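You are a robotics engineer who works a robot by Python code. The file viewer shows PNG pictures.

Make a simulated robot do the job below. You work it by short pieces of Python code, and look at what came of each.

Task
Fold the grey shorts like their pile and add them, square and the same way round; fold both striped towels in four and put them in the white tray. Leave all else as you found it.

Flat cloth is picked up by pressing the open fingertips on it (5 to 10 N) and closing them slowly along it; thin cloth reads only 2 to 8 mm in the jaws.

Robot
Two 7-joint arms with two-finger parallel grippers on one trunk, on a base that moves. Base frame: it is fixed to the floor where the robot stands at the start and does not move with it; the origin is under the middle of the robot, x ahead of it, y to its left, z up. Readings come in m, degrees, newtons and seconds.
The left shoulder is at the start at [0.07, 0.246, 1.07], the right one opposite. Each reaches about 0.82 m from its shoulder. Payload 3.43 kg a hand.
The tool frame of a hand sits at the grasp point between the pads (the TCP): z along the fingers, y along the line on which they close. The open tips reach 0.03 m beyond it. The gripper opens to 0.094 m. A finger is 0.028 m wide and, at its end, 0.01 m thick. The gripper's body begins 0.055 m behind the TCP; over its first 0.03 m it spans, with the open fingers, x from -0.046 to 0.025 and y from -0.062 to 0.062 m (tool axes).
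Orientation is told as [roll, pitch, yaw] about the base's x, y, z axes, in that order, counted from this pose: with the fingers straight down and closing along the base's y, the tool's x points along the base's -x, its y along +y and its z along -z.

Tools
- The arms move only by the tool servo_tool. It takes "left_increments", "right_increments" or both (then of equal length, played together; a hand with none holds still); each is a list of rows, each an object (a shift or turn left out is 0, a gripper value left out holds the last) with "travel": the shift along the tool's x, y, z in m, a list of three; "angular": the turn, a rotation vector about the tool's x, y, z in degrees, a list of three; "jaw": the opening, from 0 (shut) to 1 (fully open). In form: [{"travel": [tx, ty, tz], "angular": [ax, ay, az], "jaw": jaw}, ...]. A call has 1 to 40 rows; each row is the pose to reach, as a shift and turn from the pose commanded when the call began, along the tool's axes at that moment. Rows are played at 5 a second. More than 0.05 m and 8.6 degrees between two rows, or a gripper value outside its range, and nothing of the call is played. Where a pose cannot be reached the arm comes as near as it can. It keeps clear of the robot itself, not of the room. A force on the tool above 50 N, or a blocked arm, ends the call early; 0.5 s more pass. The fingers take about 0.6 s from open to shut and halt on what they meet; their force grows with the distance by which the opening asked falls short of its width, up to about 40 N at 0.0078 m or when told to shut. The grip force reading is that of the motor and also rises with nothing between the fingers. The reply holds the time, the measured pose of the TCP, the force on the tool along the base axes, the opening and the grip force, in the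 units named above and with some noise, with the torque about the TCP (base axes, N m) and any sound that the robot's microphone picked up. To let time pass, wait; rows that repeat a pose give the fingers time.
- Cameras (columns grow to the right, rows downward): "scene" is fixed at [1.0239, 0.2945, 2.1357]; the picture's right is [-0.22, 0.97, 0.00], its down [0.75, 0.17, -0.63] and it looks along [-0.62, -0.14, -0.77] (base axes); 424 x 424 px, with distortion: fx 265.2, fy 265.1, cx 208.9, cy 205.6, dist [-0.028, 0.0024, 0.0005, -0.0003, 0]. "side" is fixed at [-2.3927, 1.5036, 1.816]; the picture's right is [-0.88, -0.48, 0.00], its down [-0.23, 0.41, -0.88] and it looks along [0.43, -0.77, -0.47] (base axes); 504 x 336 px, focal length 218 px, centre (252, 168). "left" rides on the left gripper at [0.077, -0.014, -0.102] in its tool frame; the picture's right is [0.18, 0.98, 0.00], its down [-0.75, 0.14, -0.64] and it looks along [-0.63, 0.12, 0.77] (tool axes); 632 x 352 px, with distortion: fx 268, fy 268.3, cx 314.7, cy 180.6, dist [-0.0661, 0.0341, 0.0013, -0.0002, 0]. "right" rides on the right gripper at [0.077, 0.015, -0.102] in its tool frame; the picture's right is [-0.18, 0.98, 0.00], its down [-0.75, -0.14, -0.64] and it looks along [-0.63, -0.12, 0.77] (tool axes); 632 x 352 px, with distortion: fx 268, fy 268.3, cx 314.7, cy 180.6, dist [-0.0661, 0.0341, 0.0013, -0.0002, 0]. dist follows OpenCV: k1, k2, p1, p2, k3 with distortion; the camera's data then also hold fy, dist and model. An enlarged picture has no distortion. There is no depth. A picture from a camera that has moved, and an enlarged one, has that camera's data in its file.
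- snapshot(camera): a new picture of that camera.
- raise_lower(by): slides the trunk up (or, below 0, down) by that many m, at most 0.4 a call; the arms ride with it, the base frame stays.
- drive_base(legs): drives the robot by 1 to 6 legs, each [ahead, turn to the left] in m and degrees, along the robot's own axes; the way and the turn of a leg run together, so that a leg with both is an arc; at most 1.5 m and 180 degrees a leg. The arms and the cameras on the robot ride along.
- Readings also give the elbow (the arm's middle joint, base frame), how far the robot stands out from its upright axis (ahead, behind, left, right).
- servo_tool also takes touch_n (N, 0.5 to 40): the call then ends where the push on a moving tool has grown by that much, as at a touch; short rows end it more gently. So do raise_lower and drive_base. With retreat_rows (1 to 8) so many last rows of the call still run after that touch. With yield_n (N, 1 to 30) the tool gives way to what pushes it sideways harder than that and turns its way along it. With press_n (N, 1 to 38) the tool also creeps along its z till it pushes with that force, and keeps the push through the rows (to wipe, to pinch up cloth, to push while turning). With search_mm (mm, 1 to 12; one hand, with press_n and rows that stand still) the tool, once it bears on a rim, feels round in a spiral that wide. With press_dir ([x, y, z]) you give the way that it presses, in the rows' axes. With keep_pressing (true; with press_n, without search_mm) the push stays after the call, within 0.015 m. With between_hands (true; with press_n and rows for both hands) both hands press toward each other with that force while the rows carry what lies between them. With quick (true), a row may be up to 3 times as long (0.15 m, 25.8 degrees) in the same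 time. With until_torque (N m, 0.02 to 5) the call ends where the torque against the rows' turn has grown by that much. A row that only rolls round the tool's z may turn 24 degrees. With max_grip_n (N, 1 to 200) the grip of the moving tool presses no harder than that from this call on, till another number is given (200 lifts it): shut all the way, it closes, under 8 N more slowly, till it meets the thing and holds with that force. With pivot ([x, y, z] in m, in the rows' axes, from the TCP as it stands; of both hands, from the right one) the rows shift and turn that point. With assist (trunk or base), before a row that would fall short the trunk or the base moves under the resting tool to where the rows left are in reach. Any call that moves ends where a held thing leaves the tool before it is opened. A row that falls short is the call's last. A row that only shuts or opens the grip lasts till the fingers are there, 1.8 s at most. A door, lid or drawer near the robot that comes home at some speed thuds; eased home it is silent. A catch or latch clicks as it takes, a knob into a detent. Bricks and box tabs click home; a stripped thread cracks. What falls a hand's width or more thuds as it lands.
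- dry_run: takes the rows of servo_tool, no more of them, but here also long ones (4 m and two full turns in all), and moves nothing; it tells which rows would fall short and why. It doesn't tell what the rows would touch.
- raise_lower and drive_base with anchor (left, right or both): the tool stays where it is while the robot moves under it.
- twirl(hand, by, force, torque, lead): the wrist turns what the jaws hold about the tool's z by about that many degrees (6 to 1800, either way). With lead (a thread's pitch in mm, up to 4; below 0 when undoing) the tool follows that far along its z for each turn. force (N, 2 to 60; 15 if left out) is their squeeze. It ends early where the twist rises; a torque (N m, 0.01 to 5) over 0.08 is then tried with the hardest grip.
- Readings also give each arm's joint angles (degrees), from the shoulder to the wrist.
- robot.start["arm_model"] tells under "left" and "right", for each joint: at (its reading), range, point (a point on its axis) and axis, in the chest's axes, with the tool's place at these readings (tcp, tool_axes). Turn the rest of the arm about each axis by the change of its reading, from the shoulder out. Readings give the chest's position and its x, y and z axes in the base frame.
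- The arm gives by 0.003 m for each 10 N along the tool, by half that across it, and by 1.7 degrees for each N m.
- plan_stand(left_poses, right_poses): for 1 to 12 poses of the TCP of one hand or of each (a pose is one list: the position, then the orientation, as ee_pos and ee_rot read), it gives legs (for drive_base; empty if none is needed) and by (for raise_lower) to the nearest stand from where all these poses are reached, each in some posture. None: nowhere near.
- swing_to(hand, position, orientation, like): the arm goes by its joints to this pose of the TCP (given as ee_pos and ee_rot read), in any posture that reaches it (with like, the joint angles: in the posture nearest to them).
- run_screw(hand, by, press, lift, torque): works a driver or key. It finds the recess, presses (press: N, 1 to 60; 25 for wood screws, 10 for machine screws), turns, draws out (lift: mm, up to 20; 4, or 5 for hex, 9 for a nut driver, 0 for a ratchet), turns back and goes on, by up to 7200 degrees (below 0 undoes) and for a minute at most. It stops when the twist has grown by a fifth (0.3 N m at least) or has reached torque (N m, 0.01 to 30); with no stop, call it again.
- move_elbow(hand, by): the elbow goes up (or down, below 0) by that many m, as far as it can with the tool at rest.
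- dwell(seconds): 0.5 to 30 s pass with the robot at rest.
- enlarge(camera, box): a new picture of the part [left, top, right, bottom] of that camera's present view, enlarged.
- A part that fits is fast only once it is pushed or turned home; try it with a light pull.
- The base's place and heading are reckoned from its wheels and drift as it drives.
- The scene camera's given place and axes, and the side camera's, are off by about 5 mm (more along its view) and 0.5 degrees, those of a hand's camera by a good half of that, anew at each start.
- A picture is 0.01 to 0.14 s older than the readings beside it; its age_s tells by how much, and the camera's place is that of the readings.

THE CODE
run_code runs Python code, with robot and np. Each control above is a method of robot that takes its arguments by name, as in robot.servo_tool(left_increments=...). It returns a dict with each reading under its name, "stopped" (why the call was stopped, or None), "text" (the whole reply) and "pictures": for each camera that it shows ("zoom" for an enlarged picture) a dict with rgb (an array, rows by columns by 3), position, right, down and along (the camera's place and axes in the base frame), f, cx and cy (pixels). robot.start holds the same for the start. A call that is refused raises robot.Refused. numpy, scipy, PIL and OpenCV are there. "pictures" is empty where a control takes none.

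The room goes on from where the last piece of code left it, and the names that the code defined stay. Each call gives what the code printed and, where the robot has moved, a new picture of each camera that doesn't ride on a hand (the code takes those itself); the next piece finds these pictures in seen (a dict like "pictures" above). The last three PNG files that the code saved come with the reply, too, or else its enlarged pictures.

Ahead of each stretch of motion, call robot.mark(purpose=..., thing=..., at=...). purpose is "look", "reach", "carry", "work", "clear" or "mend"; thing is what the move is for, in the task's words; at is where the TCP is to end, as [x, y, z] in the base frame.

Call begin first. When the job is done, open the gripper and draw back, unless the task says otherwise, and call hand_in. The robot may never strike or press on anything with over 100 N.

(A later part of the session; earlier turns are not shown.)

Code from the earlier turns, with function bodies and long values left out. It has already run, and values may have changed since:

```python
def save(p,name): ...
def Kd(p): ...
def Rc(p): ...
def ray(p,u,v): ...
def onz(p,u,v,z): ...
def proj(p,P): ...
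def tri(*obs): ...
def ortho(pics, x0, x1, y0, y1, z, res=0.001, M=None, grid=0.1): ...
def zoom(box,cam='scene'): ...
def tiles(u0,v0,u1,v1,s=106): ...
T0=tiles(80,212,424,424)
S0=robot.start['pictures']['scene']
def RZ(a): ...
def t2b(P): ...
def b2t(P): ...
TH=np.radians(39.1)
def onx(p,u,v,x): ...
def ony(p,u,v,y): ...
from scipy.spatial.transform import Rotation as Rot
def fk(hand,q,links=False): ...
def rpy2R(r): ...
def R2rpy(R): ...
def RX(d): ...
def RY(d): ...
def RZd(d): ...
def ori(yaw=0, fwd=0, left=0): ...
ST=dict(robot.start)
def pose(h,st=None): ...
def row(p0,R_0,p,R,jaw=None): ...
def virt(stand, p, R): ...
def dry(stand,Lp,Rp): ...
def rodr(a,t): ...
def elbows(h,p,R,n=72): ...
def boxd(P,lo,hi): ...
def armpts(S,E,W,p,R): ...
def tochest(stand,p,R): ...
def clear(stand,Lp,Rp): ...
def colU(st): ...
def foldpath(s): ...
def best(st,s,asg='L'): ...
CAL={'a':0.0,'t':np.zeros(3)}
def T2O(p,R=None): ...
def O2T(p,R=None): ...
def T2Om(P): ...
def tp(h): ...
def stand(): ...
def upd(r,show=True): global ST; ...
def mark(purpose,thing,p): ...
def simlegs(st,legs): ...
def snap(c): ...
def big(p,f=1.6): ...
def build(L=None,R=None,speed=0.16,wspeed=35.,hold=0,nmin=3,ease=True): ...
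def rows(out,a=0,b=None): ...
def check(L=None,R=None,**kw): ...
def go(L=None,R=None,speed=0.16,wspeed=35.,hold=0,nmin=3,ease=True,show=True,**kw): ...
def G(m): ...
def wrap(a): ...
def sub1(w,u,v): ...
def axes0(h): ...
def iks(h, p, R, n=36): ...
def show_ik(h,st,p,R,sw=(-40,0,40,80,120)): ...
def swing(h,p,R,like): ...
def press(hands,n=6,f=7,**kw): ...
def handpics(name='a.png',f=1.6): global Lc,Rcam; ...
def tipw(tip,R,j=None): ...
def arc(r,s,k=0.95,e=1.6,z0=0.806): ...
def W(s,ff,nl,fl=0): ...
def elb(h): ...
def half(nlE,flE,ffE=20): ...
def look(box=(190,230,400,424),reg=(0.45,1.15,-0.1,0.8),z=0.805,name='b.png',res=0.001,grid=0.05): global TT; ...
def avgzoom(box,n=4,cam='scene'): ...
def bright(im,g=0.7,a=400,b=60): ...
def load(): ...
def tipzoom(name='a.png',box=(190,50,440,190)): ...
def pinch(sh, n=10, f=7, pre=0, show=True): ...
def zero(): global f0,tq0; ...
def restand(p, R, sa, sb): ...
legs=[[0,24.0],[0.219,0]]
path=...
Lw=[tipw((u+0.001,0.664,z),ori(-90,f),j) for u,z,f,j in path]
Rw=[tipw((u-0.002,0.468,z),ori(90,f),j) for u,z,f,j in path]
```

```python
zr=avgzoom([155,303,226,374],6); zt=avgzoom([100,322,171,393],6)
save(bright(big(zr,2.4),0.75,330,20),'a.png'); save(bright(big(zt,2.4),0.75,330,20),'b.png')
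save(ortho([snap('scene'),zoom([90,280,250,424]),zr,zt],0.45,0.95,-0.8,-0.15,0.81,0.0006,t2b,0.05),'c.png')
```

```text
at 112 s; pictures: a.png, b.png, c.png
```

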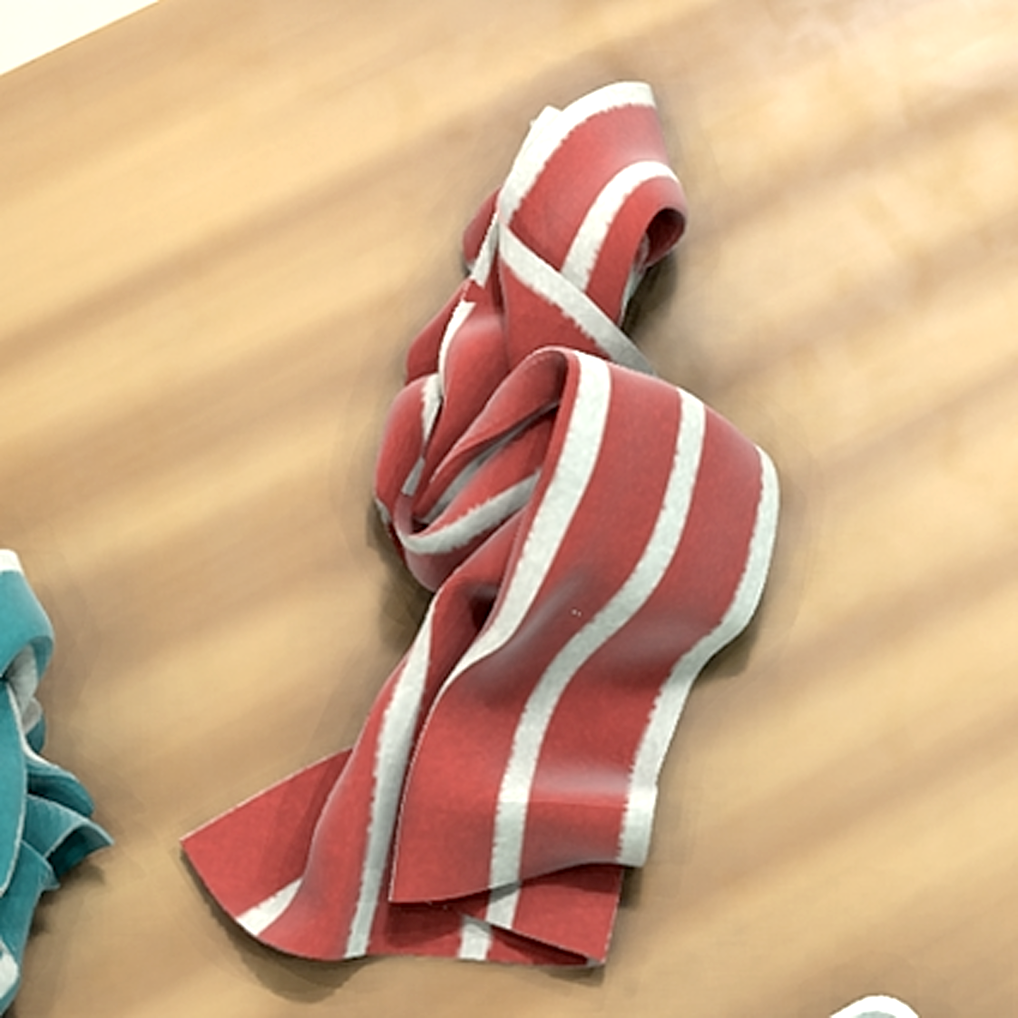

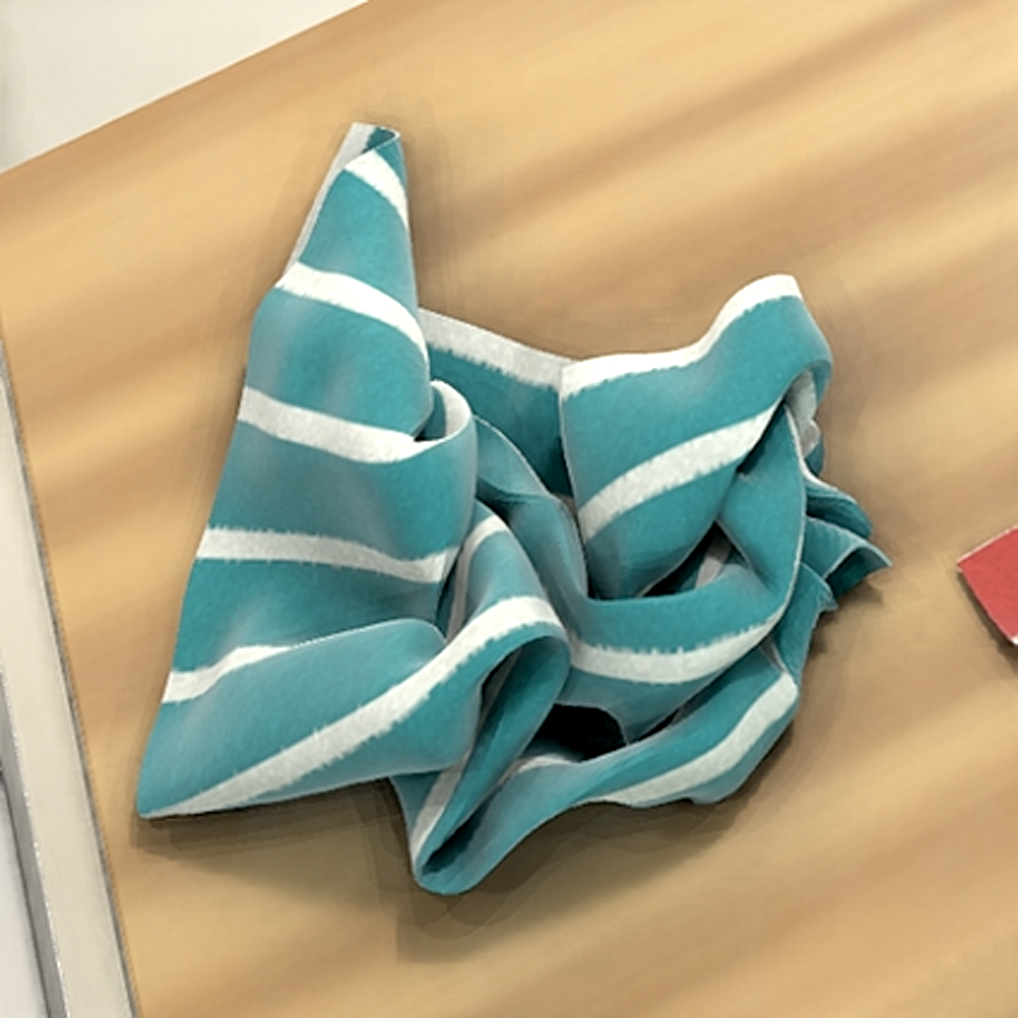

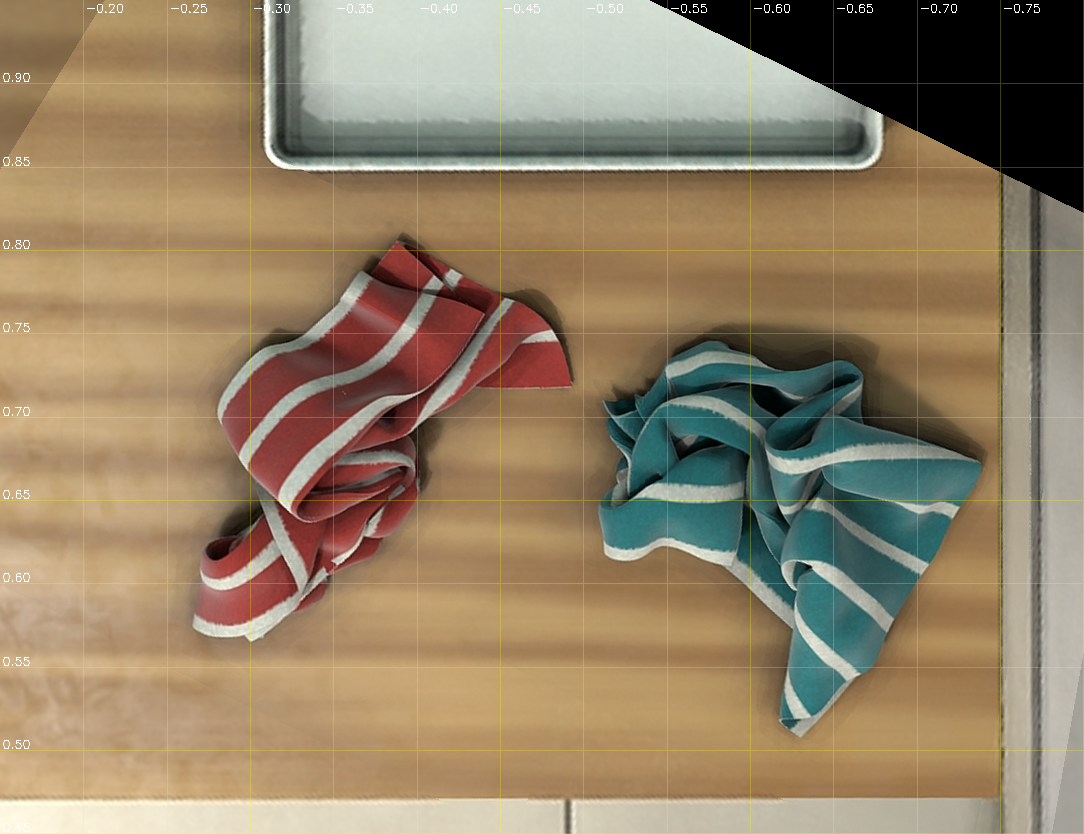

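```python
S1=snap('scene')
print('counter corner',b2t(onz(S1,147,250,0)),b2t(onz(S1,87,262,0)),'bin',b2t(onz(S1,118,298,0)))
sa=stand(); legs=[[-0.12,40],[-0.335,24],[0,-88]]; sb=simlegs(sa,legs); print(sb)
Rn=restand(*tipw((0.66,-0.42,0.95),ori(60))[:2],sa,sb); Ln=restand(*tipw((0.60,0.10,0.98),ori(-30))[:2],sa,sb); print(Ln[0],Rn[0])
Lw=[Ln+(G(0.05),)]; Rw=[Rn+(G(0.045),)]
check(Lw,Rw,speed=0.22)
```

```text
counter corner [-0.3711 -0.3875  0.    ] [-0.4886 -0.9083  0.    ] bin [-0.0462 -0.7381  0.    ]
(np.float64(0.20638116245318724), np.float64(-0.12392835292652336), np.float64(0.20000000000158596))
[0.6385 0.6457 1.01  ] [0.9048 0.195  0.98  ]
15 rows: every row is in reach
at 112 s; pictures: scene, side
```

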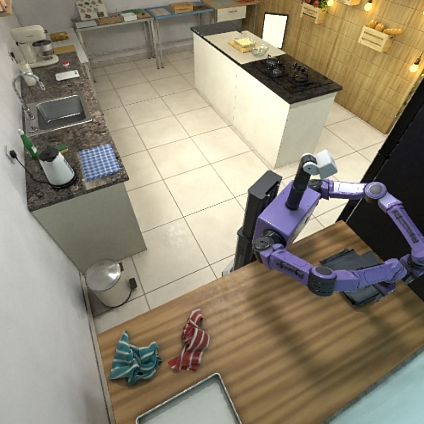

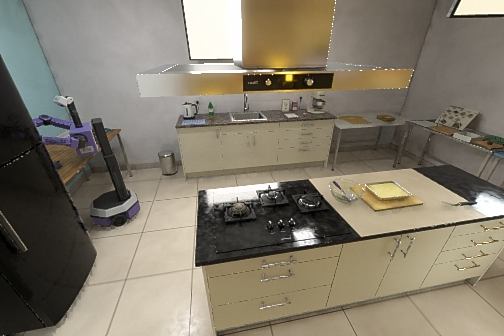

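```python
Ln=restand(*tipw((0.68,0.0,0.98),ori(-60))[:2],sa,sb); Rn=restand(*tipw((0.68,-0.42,0.93),ori(75))[:2],sa,sb)
Lw=[Ln+(G(0.05),)]; Rw=[Rn+(G(0.045),)]
if check(Lw,Rw,speed=0.22):
    mark('clear','grey shorts',Ln[0]); go(Lw,Rw,speed=0.22); print(elb('left'), O2T(ST['left_elbow']))
    mark('reach','red striped towel',[0.72,-0.48,0.83])
    upd(robot.drive_base(legs=legs)); handpics(); look(box=(290,220,424,344),reg=(0.5,1.0,0.3,0.85),z=0.835,res=0.0007)
```

```text
10 rows: every row is in reach
t 114.9 stopped: None stand [0.37, 0.281, 24.2, 0.001]
  left [0.7526 0.5866 1.0104] rpy [ -0.1   0.  -36. ] gap 0.0498 grip 0.1 F [-1.1 -0.3 -1.2] q [143, 27, 48, 101, -20, -88, 15]
  right [0.9239 0.2036 0.9596] rpy [ 0.1  0.  99.4] gap 0.0456 grip 0.0 F [-0.  -1.3 -2.5] q [129, 63, 58, 109, -40, -107, -1]
   left joints allow a turn about the tool's z of : [250.0, -200.0]
   right joints allow a turn about the tool's z of : [250.0, -180.0]
[0.247 0.358 0.201] [0.4485 0.7089 1.272 ]
t 123.1 stopped: None stand [0.206, -0.119, 0.8, -0.0]
  left [0.6813 0.0054 1.0104] rpy [ -0.2   0.  -59.6] gap 0.0498 grip 0.1 F [-1.1 -0.1 -0.7] q [143, 27, 48, 101, -20, -88, 15]
  right [ 0.6855 -0.4146  0.9599] rpy [-0.1 -0.2 75.9] gap 0.0456 grip 0.1 F [-0.3 -1.  -2.1] q [128, 64, 59, 109, -40, -107, 0]
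at 123 s; pictures: scene, side, a.png, b.png
```

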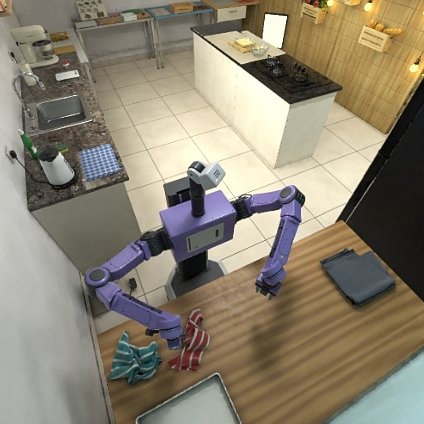

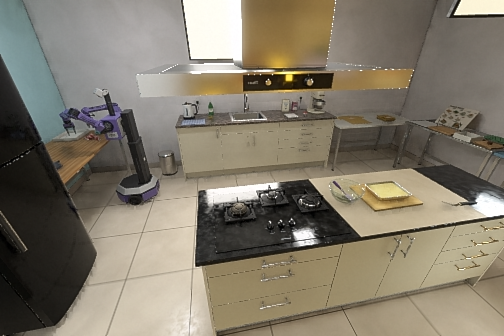

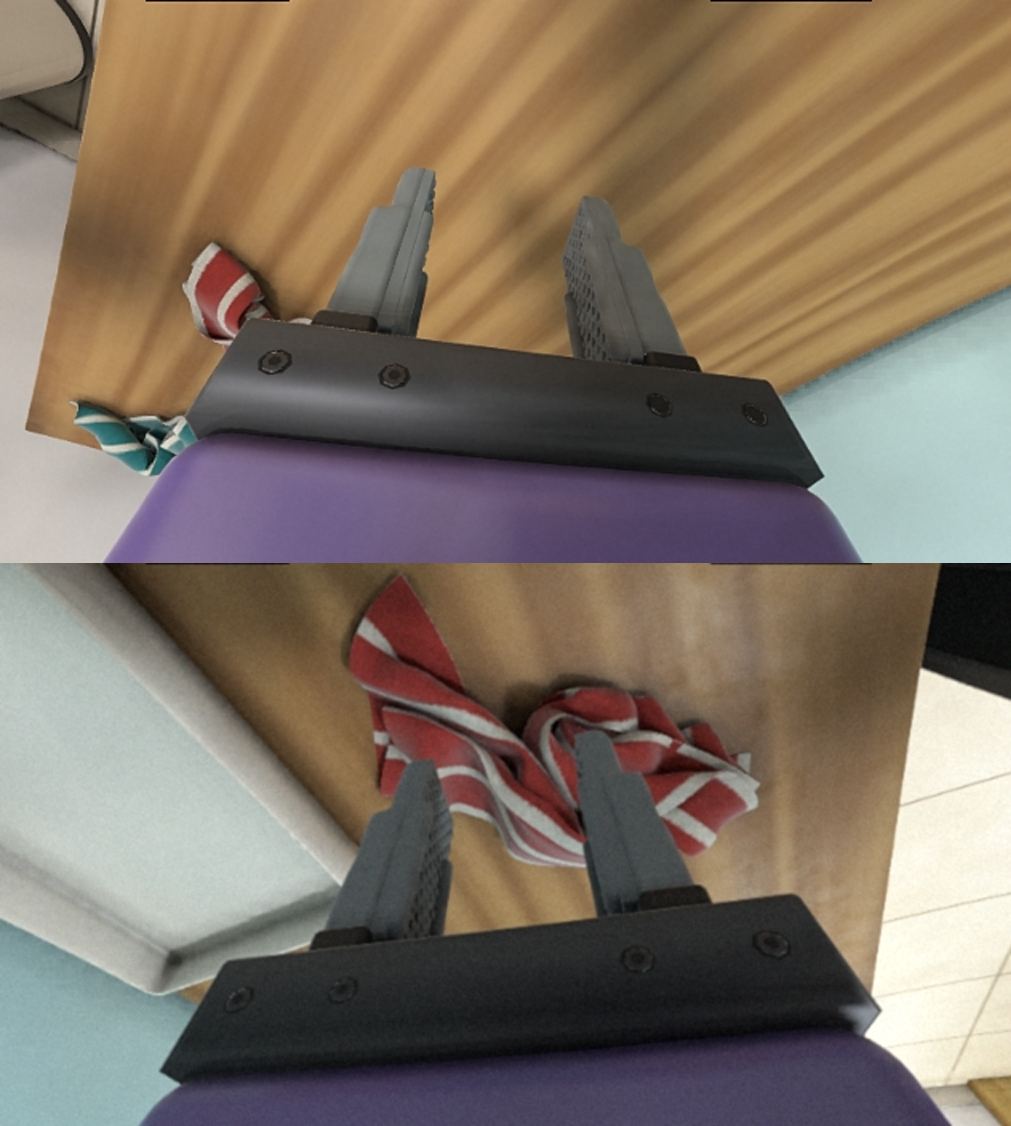

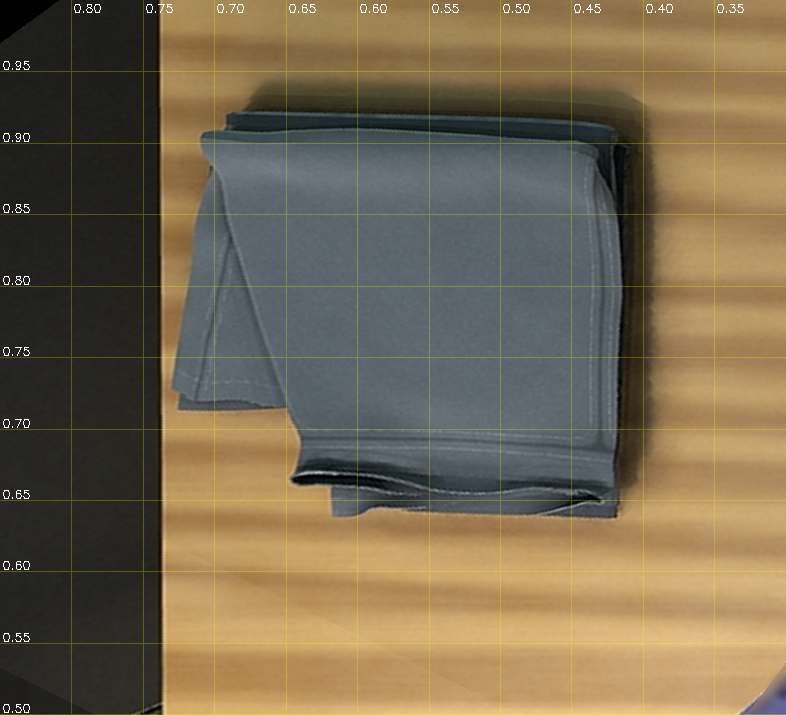

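```python
print(O2T(ST['right_elbow']))
zz=zoom([200,0,500,190],'right'); save(bright(big(zz,1.8),0.75,330,20),'a.png')
a=ortho([Rcam],0.42,1.15,-0.6,-0.05,0.80,0.001,T2Om,0.05); b=ortho([S0]+T0,0.42,1.15,-0.6,-0.05,0.80,0.001,t2b,0.05)
save(np.hstack([a,b]),'b.png')
```

```text
[ 0.4146 -0.614   1.15  ]
at 123 s; pictures: a.png, b.png
```

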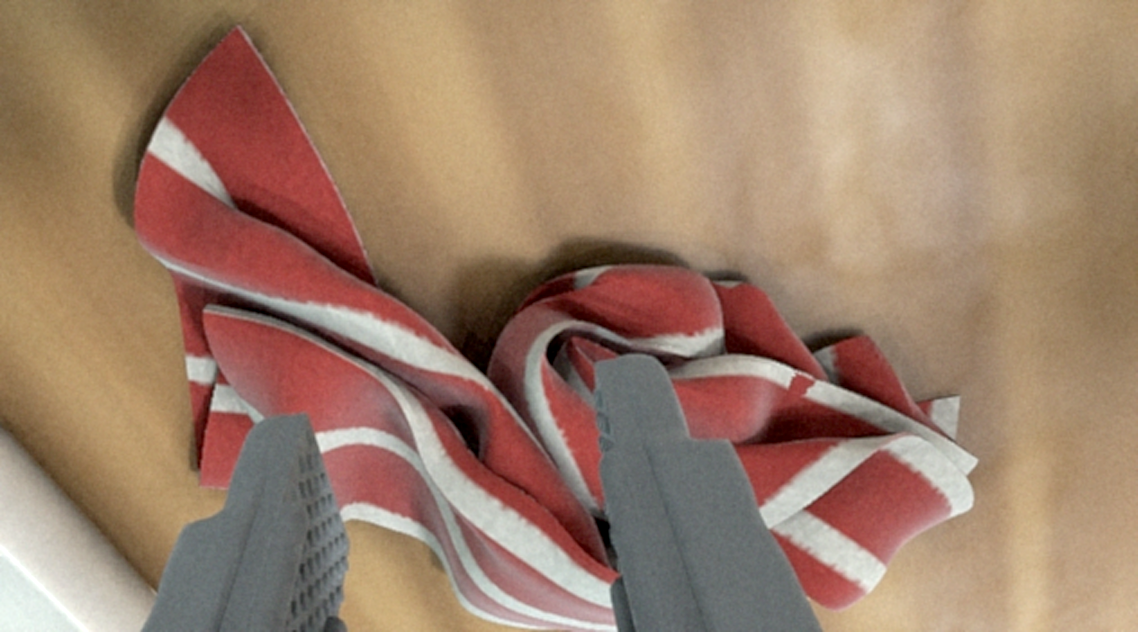

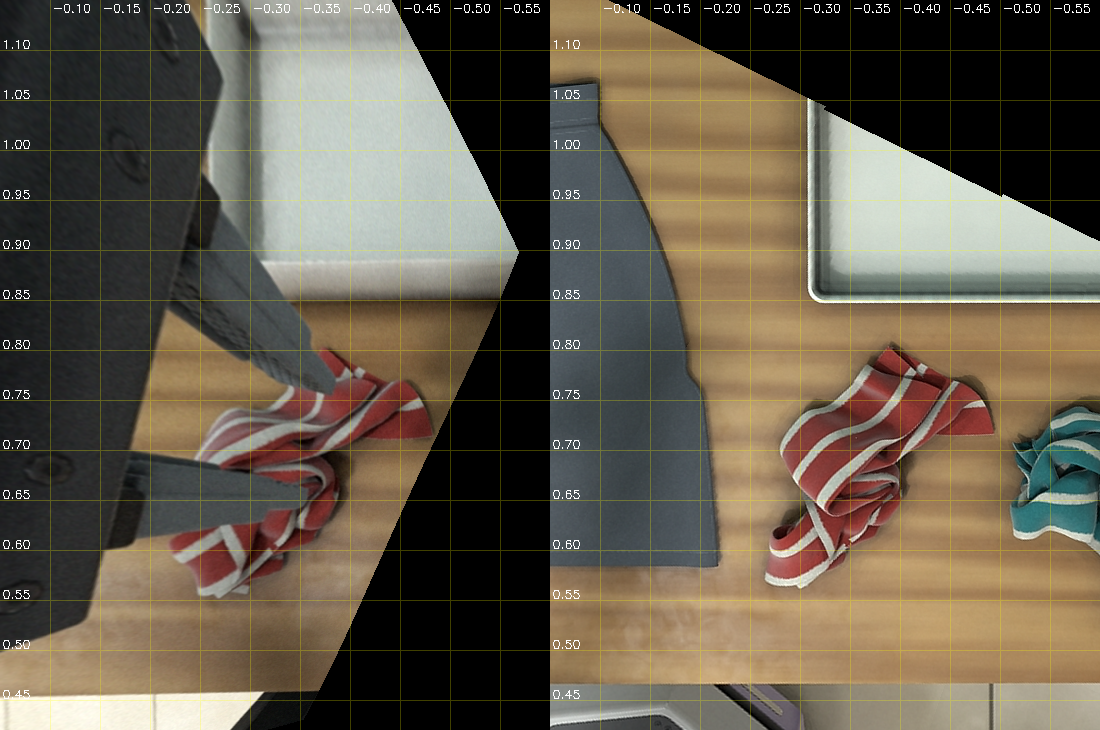

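```python
CAL['t']=RZ(TH)@np.array([-0.006,0.011,0])
def leanR(yaw,n,ang):
    # fingers down, turned by yaw, then pointing by ang toward the level direction n
    n=np.array([n[0],n[1],0.]); n/=np.linalg.norm(n); ax=np.cross([0,0,-1.],n)
    return Rot.from_rotvec(ax*np.radians(ang)).as_matrix()@ori(yaw)
nA=np.array([0.57,0.82,0]); RA=leanR(-35,nA,3)
Rw=[tipw((0.727,-0.4815,0.865),RA,G(0.038))]
if check(None,Rw,wspeed=40):
    mark('reach','red striped towel',[0.727,-0.48,0.83]); go(None,Rw,wspeed=40); print(O2T(ST['right_elbow']))
    R3=snap('right'); save(big(R3),'a.png'); save(ortho([R3],0.62,0.85,-0.62,-0.35,0.802,0.0004,T2Om,0.02),'b.png')
```

```text
16 rows: every row is in reach
t 127.0 stopped: None stand [0.212, -0.13, 0.8, 0.0]
  left [ 0.6873 -0.0056  1.0102] rpy [ -0.2   0.  -59.6] gap 0.0498 grip 0.0 F [-1.1  0.  -1. ] q [143, 27, 48, 101, -20, -88, 15]
  right [ 0.7264 -0.4826  0.8949] rpy [  3.2   0.1 -35. ] gap 0.0375 grip 0.0 F [-0.1 -0.2  1.1] q [131, 62, 41, 100, -47, -88, 89]
   right joints allow a turn about the tool's z of : [160.0, -270.0]
[ 0.4198 -0.6244  1.153 ]
at 127 s; pictures: scene, side, a.png, b.png
```

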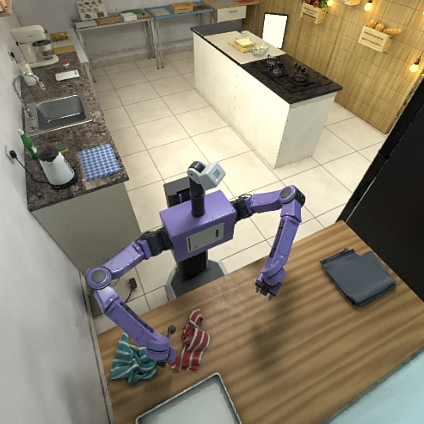

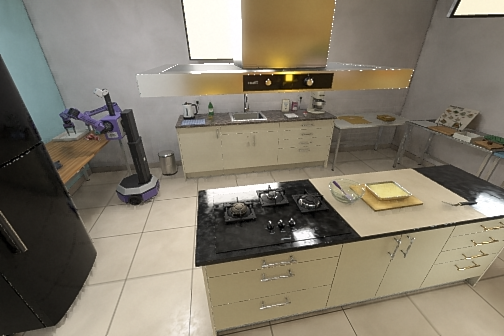

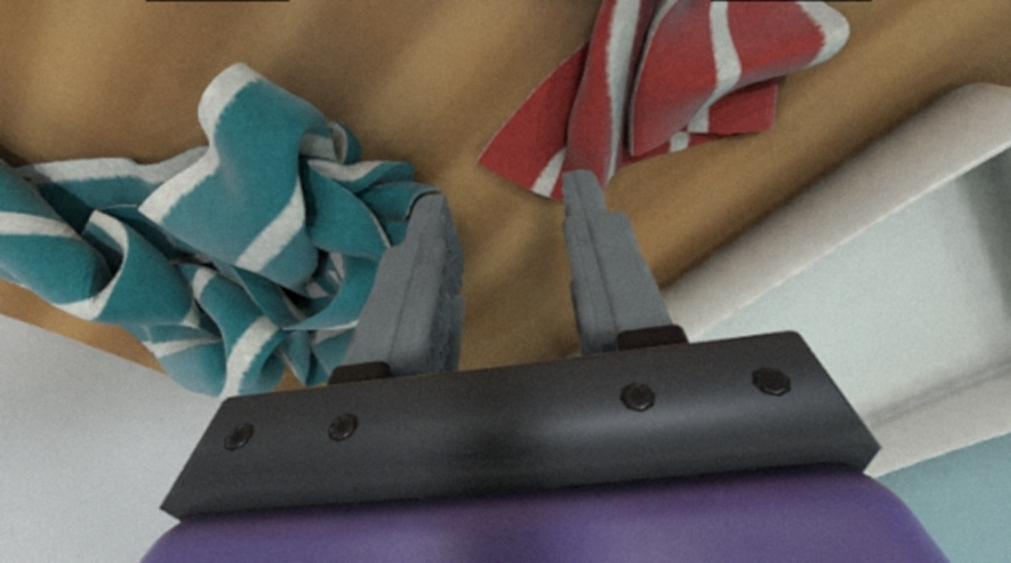

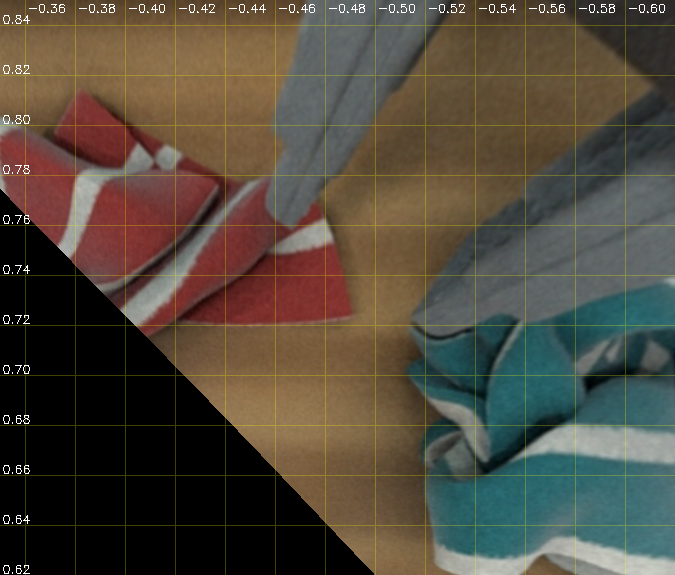

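```python
zero()
go(None,[tipw((0.7305,-0.4785,0.806),RA)],speed=0.07,show=False)
press(['right'],6,7); load()
pinch({'right':nA*0.011},n=8,f=7); load()
save(bright(big(zoom((190,40,440,180),'right'),1.6),0.75,330,20),'a.png')
```

```text
t 130.4 stopped: None stand [0.212, -0.13, 0.8, 0.0]
  left [ 0.6869 -0.0054  1.0104] rpy [ -0.1   0.  -59.6] gap 0.0498 grip 0.0 F [-1.7 -0.3 -1.2] q [143, 27, 48, 101, -20, -88, 15]
  right [ 0.7298 -0.4797  0.831 ] rpy [  2.7   0.  -35. ] gap 0.0375 grip 0.1 F [ 0.  -0.4  4.7] q [124, 60, 39, 99, -53, -77, 86]
   left_mean force : [-1.16, -0.7, -0.98]
   right_mean force : [-0.1, -0.14, 1.63]
   right joints allow a turn about the tool's z of : [160.0, -260.0]
left dF [-0.5336 -0.3395 -0.2   ] dT [ 0.0102 -0.0985  0.03  ] tip [ 0.6869 -0.0054  0.9804]
right dF [ 0.1697 -0.2668  3.6   ] dT [-0.0732  0.0209  0.03  ] tip [ 0.7306 -0.4785  0.801 ]
t 132.3 stopped: None stand [0.212, -0.13, 0.8, 0.0]
  left [ 0.6865 -0.0054  1.0106] rpy [ -0.1   0.  -59.6] gap 0.0498 grip 0.1 F [-1.   0.5 -0.4] q [143, 27, 48, 101, -20, -88, 15]
  right [ 0.7355 -0.4709  0.8316] rpy [  2.9  -0.3 -34.9] gap 0.0018 grip 40.3 F [-0.9 -1.4  7.2] q [123, 58, 40, 98, -53, -76, 86]
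   left_mean force : [-1.12, -0.25, -0.33]
   right_mean force : [0.19, -1.72, 7.26]
   right joints allow a turn about the tool's z of : [160.0, -270.0]
left dF [0.1601 0.5142 0.6   ] dT [-0.0732  0.0209  0.02  ] tip [ 0.6865 -0.0055  0.9806]
right dF [-0.7908 -1.2902  6.1   ] dT [ 0.0325 -0.0393  0.02  ] tip [ 0.7365 -0.4697  0.8016]
at 132 s; pictures: scene, side, a.png
```

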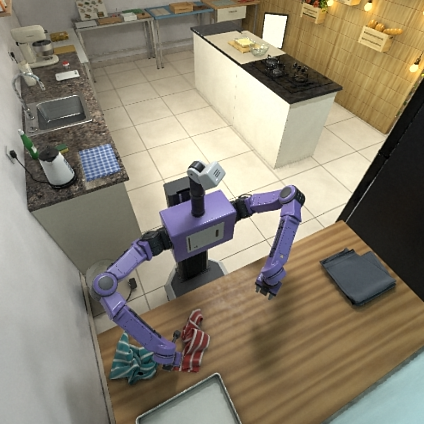

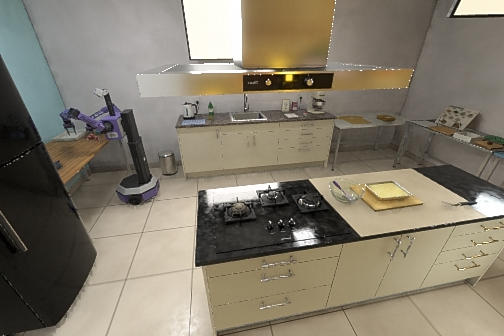

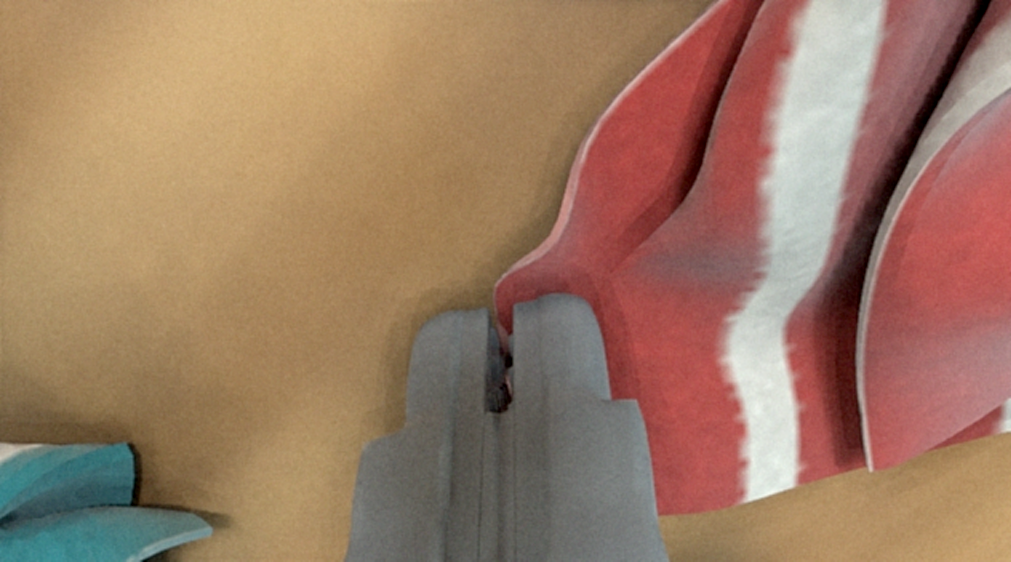

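```python
Rw=[tipw((0.725,-0.45,0.88),ori(-20,0,5)),tipw((0.69,-0.37,1.04),ori(20,0,18)),tipw((0.645,-0.26,1.24),ori(60,0,35)),tipw((0.62,-0.18,1.39),ori(90,0,48))]
Lw=[((0.68,0.02,1.03),ori(-40,0,-8),G(0.05)),((0.66,0.07,1.08),ori(0,0,-30),G(0.05)),((0.64,0.11,1.13),ori(48,0,-55),G(0.05)),((0.62,0.13,1.17),ori(90,0,-78),G(0.05))]
for h,w in(('right',Rw),('left',Lw)): print(h); show_ik(h,stand(),w[-1][0],w[-1][1],sw=(40,80,120))
if check(Lw,Rw,speed=0.18):
    mark('work','red striped towel',Rw[-1][0]); go(Lw,Rw,speed=0.18); handpics(); save(big(zoom([130,180,310,360]),2),'b.png'); save(big(zoom([30,60,170,190],'side'),2),'c.png')
```

```text
right
    sw 40 [167, 18, 40, 58, 55, -116, -12] [ 0.15 -0.32  0.27]
    sw 40 [167, 18, 40, 58, 157, 116, 91] [ 0.15 -0.32  0.27]
    sw 80 [148, 28, 83, 58, 21, -117, 6] [ 0.22 -0.36  0.23]
    sw 80 [148, 28, 83, 58, 123, 117, 108] [ 0.22 -0.36  0.23]
    sw 120 [126, 23, 127, 58, -3, -133, 31] [ 0.28 -0.34  0.18]
    sw 120 [126, 23, 127, 58, 79, 133, 113] [ 0.28 -0.34  0.18]
left
26 rows: every row is in reach
t 138.1 stopped: None stand [0.212, -0.13, 0.8, -0.001]
  left [0.6207 0.1299 1.1701] rpy [ 0.9 77.8 91. ] gap 0.0498 grip 0.1 F [-0.2 -1.4 -2.3] q [153, 85, 47, 107, 18, -89, 139]
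  right [ 0.6237 -0.2018  1.4083] rpy [  0.5 -48.   89.4] gap 0.0018 grip 39.7 F [ 1.4 -3.5 -4.1] q [144, 28, 90, 58, 16, -118, 10]
   left joints allow a turn about the tool's z of : [310.0, -30.0]
   right joints allow a turn about the tool's z of : [180.0, -220.0]
at 139 s; pictures: scene, side, a.png, b.png, c.png
```

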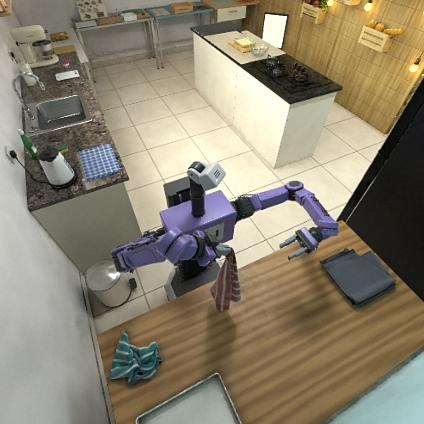

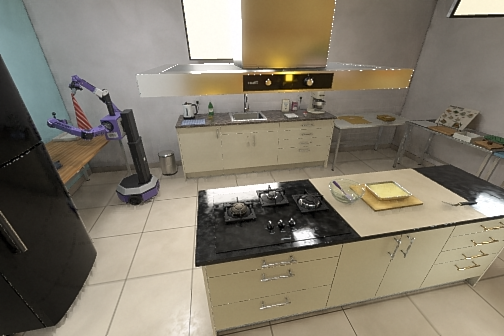

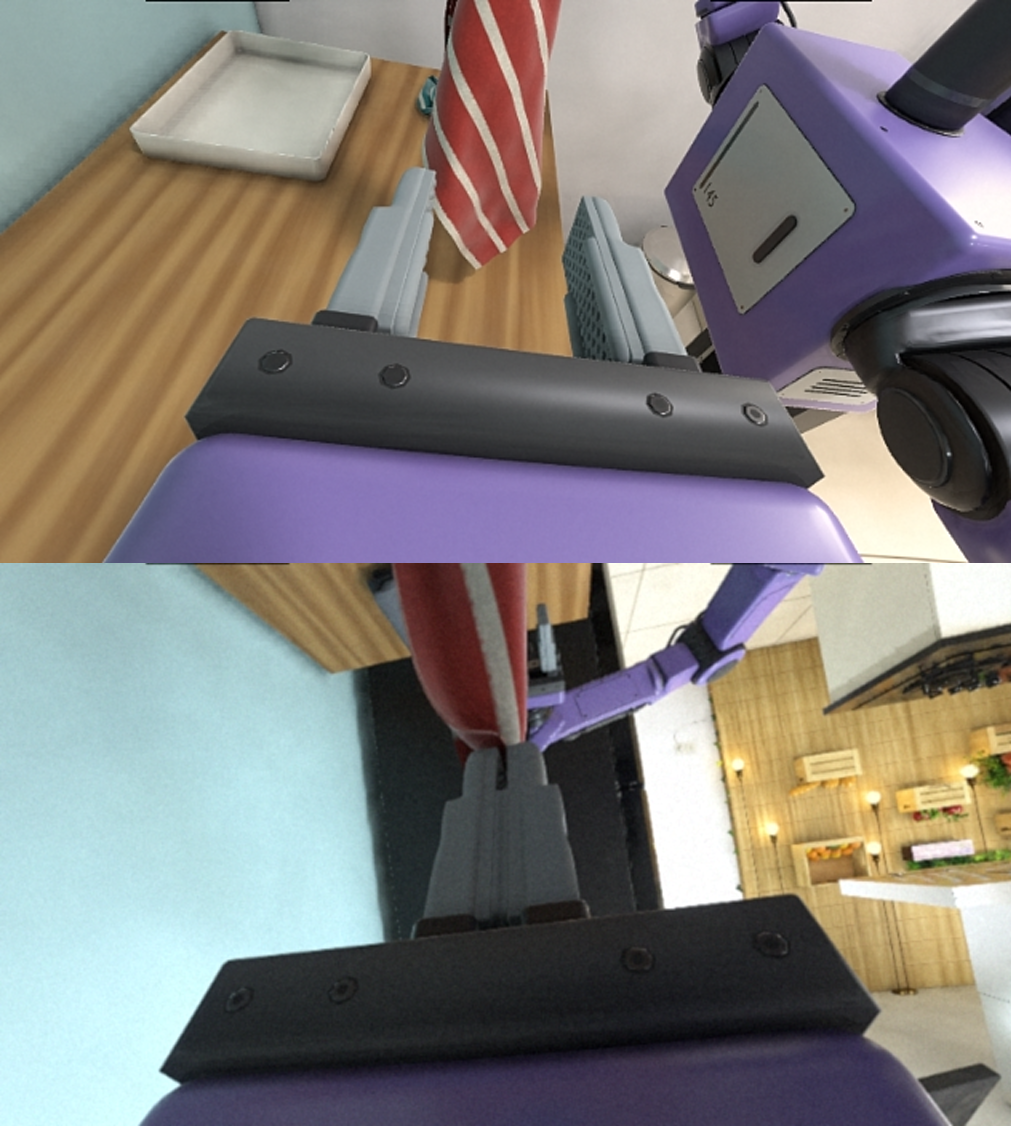

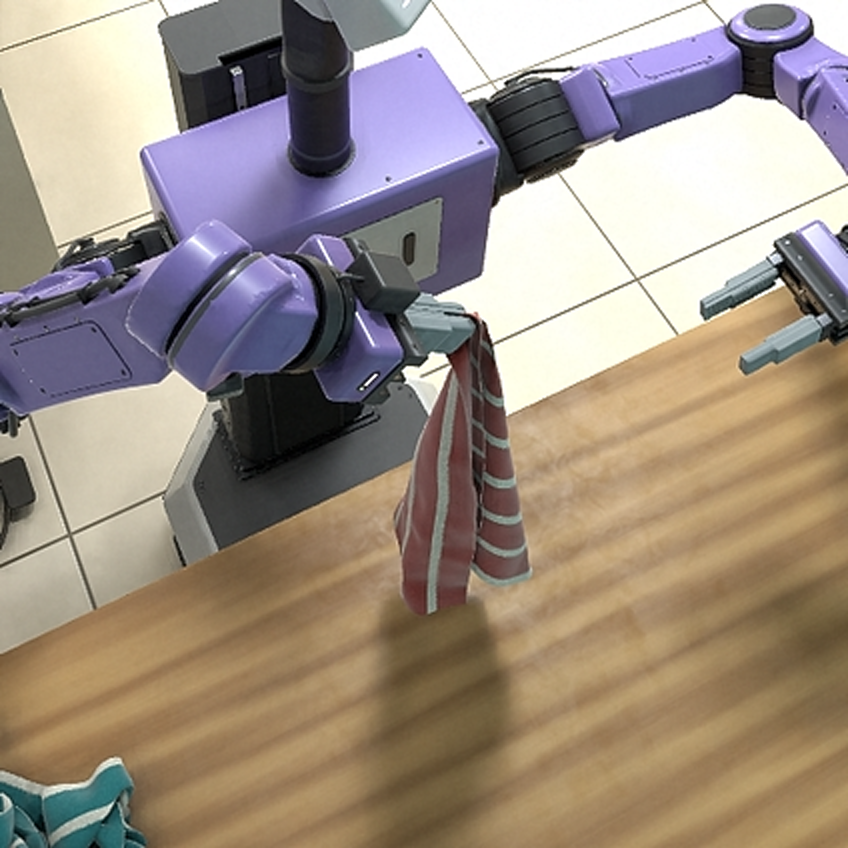

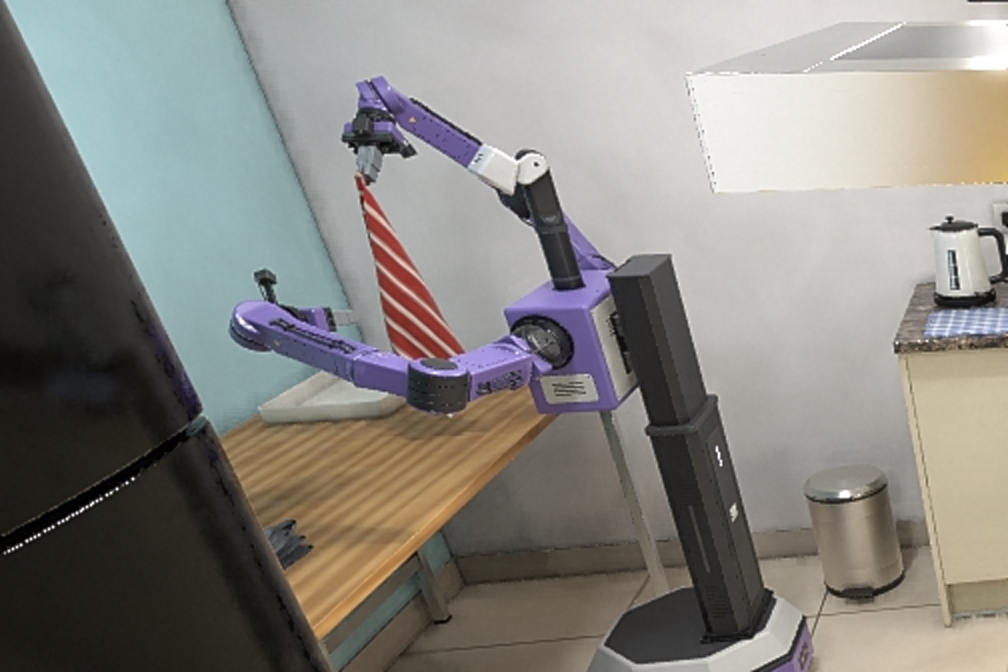

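```python
zs=avgzoom([192,243,263,314],4); save(bright(big(zs,2.4),0.7,360,20),'a.png')
zl=zoom([200,0,420,180],'left'); save(big(zl,1.8),'b.png')
zd=zoom([55,80,110,150],'side'); save(big(zd,2),'c.png')
```

```text
at 143 s; pictures: a.png, b.png, c.png
```

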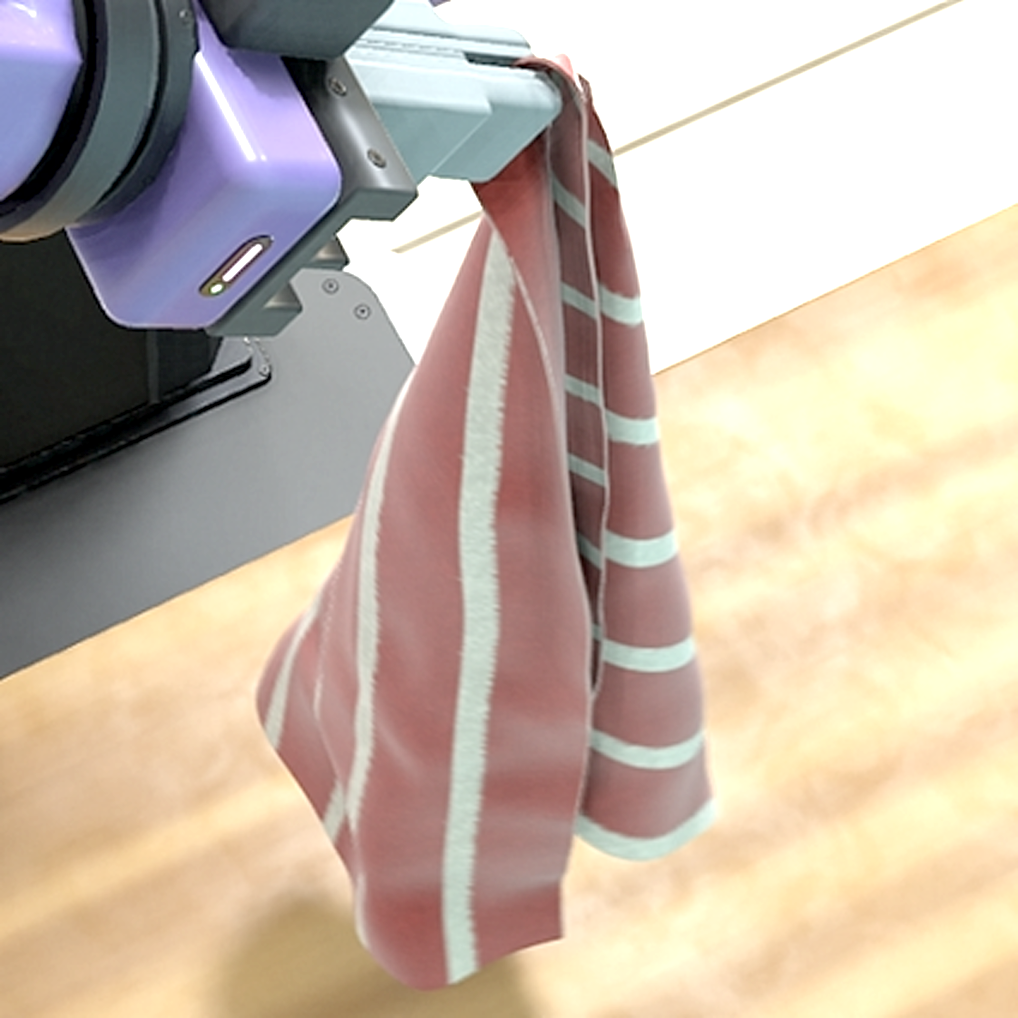

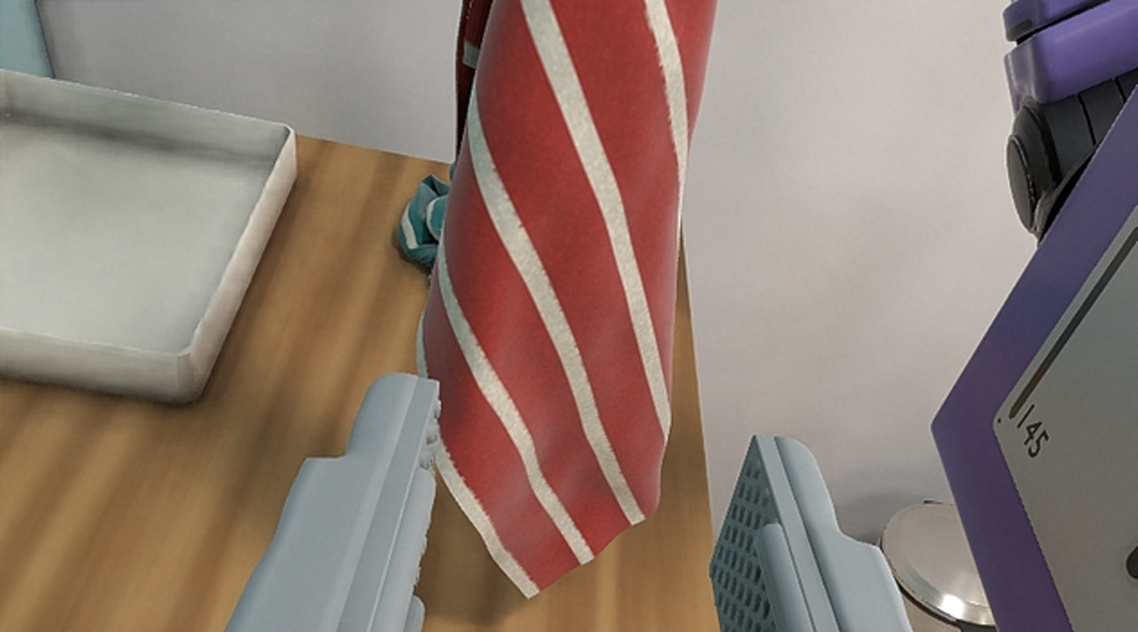

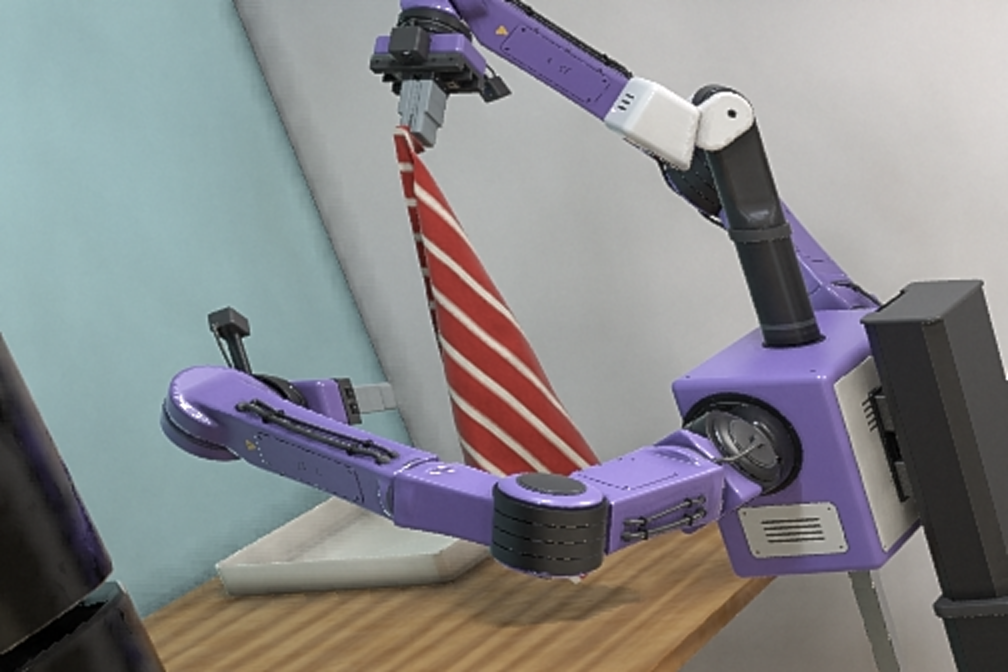

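```python
def rayT(p,u,v,fixed=None):
    o,w=ray(p,u,v)
    if fixed is None: fixed=np.linalg.norm(o-np.array([1.0239,0.2945,2.1357]))<0.01 or o[0]<-2
    if fixed: return b2t(o),b2t(w)
    return O2T(o),RZ(TH+np.radians(CAL['a'])).T@w
def triT(*obs):
    A=np.zeros((3,3)); b=np.zeros(3); rs=[]
    for p,u,v in obs:
        o,w=rayT(p,u,v); M=np.eye(3)-np.outer(w,w); A+=M; b+=M@o; rs.append((o,M))
    X=np.linalg.solve(A,b); return X,np.round([np.linalg.norm(M@(X-o)) for o,M in rs],4)
def atz(p,u,v,z):
    o,w=rayT(p,u,v); return o+w*(z-o[2])/w[2]
def projT(p,P):
    o=np.array(p['position']); fixed=np.linalg.norm(o-np.array([1.0239,0.2945,2.1357]))<0.01 or o[0]<-2
    return proj(p,t2b(P) if fixed else T2Om(P))
def tip(h): p,R=tp(h); return p+0.03*R[:,2]
print('tip',tip('right'),'seen at',projT(zs,tip('right'))*2.4)
for v in(-0.2,-0.17,-0.14,-0.11):
    o,w=rayT(zl,532/1.8,597/1.8); X=o+w*(v-o[1])/w[1]; print('bottom',X,np.linalg.norm(X-tip('right')))
for z in(0.88,0.92,0.96,1.0): X=atz(zs,563/2.4,937/2.4,z); print('D',X,np.linalg.norm(X-tip('right')))
for z in(1.04,1.08,1.12): X=atz(zs,640/2.4,860/2.4,z); print('white hem',X,np.linalg.norm(X-tip('right')))
```

```text
tip [ 0.6237 -0.1795  1.3882] seen at [[494.0231 117.8392]]
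bottom [ 0.5992 -0.2     0.781 ] 0.608068513557974
bottom [ 0.6019 -0.17    0.8161] 0.5726172923331122
bottom [ 0.6045 -0.14    0.8512] 0.5388068290050898
bottom [ 0.6071 -0.11    0.8863] 0.5069655054256148
D [ 0.6577 -0.1427  0.88  ] 0.5106937858998779
D [ 0.668  -0.1514  0.92  ] 0.47115478006567224
D [ 0.6782 -0.1602  0.96  ] 0.4321223620857999
D [ 0.6885 -0.1689  1.    ] 0.39374721594493645
white hem [ 0.6895 -0.1471  1.04  ] 0.35588159670759534
white hem [ 0.7001 -0.1569  1.08  ] 0.31837372944935305
white hem [ 0.7108 -0.1668  1.12  ] 0.2822974711036764
at 143 s; pictures: none, as the robot has not moved
```

```python
RD=RZd(-15)@ori(90,0,-80); f=RD[:,2]; D0=np.array([0.673,-0.156,0.95])
Lw=[(D0-0.13*f,RD,G(0.06))]
if check(Lw,None):
    mark('reach','red striped towel',D0); go(Lw,None,hold=1)
    L4=snap('left'); save(big(L4),'a.png'); zs2=zoom([192,243,263,314]); save(bright(big(zs2,2.4),0.7,360,20),'b.png')
print('tray',[atz(Lc,u/1.6,v/1.6,0.85) for u,v in[(133,128),(222,31),(370,54),(322,158)]],[atz(Lc,u/1.6,v/1.6,0.80) for u,v in[(140,152),(324,179)]])
```

```text
11 rows: every row is in reach
t 147.1 stopped: None stand [0.212, -0.13, 0.8, 0.0]
  left [ 0.7064 -0.0332  0.9731] rpy [-0.3 80.1 74.7] gap 0.0588 grip 0.1 F [-0.6 -0.8 -2.2] q [111, 46, 51, 91, 37, -79, 91]
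  right [ 0.6233 -0.202   1.4078] rpy [  0.5 -48.   89.4] gap 0.0018 grip 39.7 F [ 1.3 -3.1 -4.3] q [144, 28, 90, 58, 16, -117, 10]
   left joints allow a turn about the tool's z of : [310.0, -90.0]
tray [array([ 1.1148, -0.3106,  0.85  ]), array([ 1.1386, -0.6418,  0.85  ]), array([ 0.864 , -0.6624,  0.85  ]), array([ 0.8515, -0.313 ,  0.85  ])] [array([ 1.1332, -0.3198,  0.8   ]), array([ 0.8589, -0.3252,  0.8   ])]
at 148 s; pictures: scene, side, a.png, b.png
```

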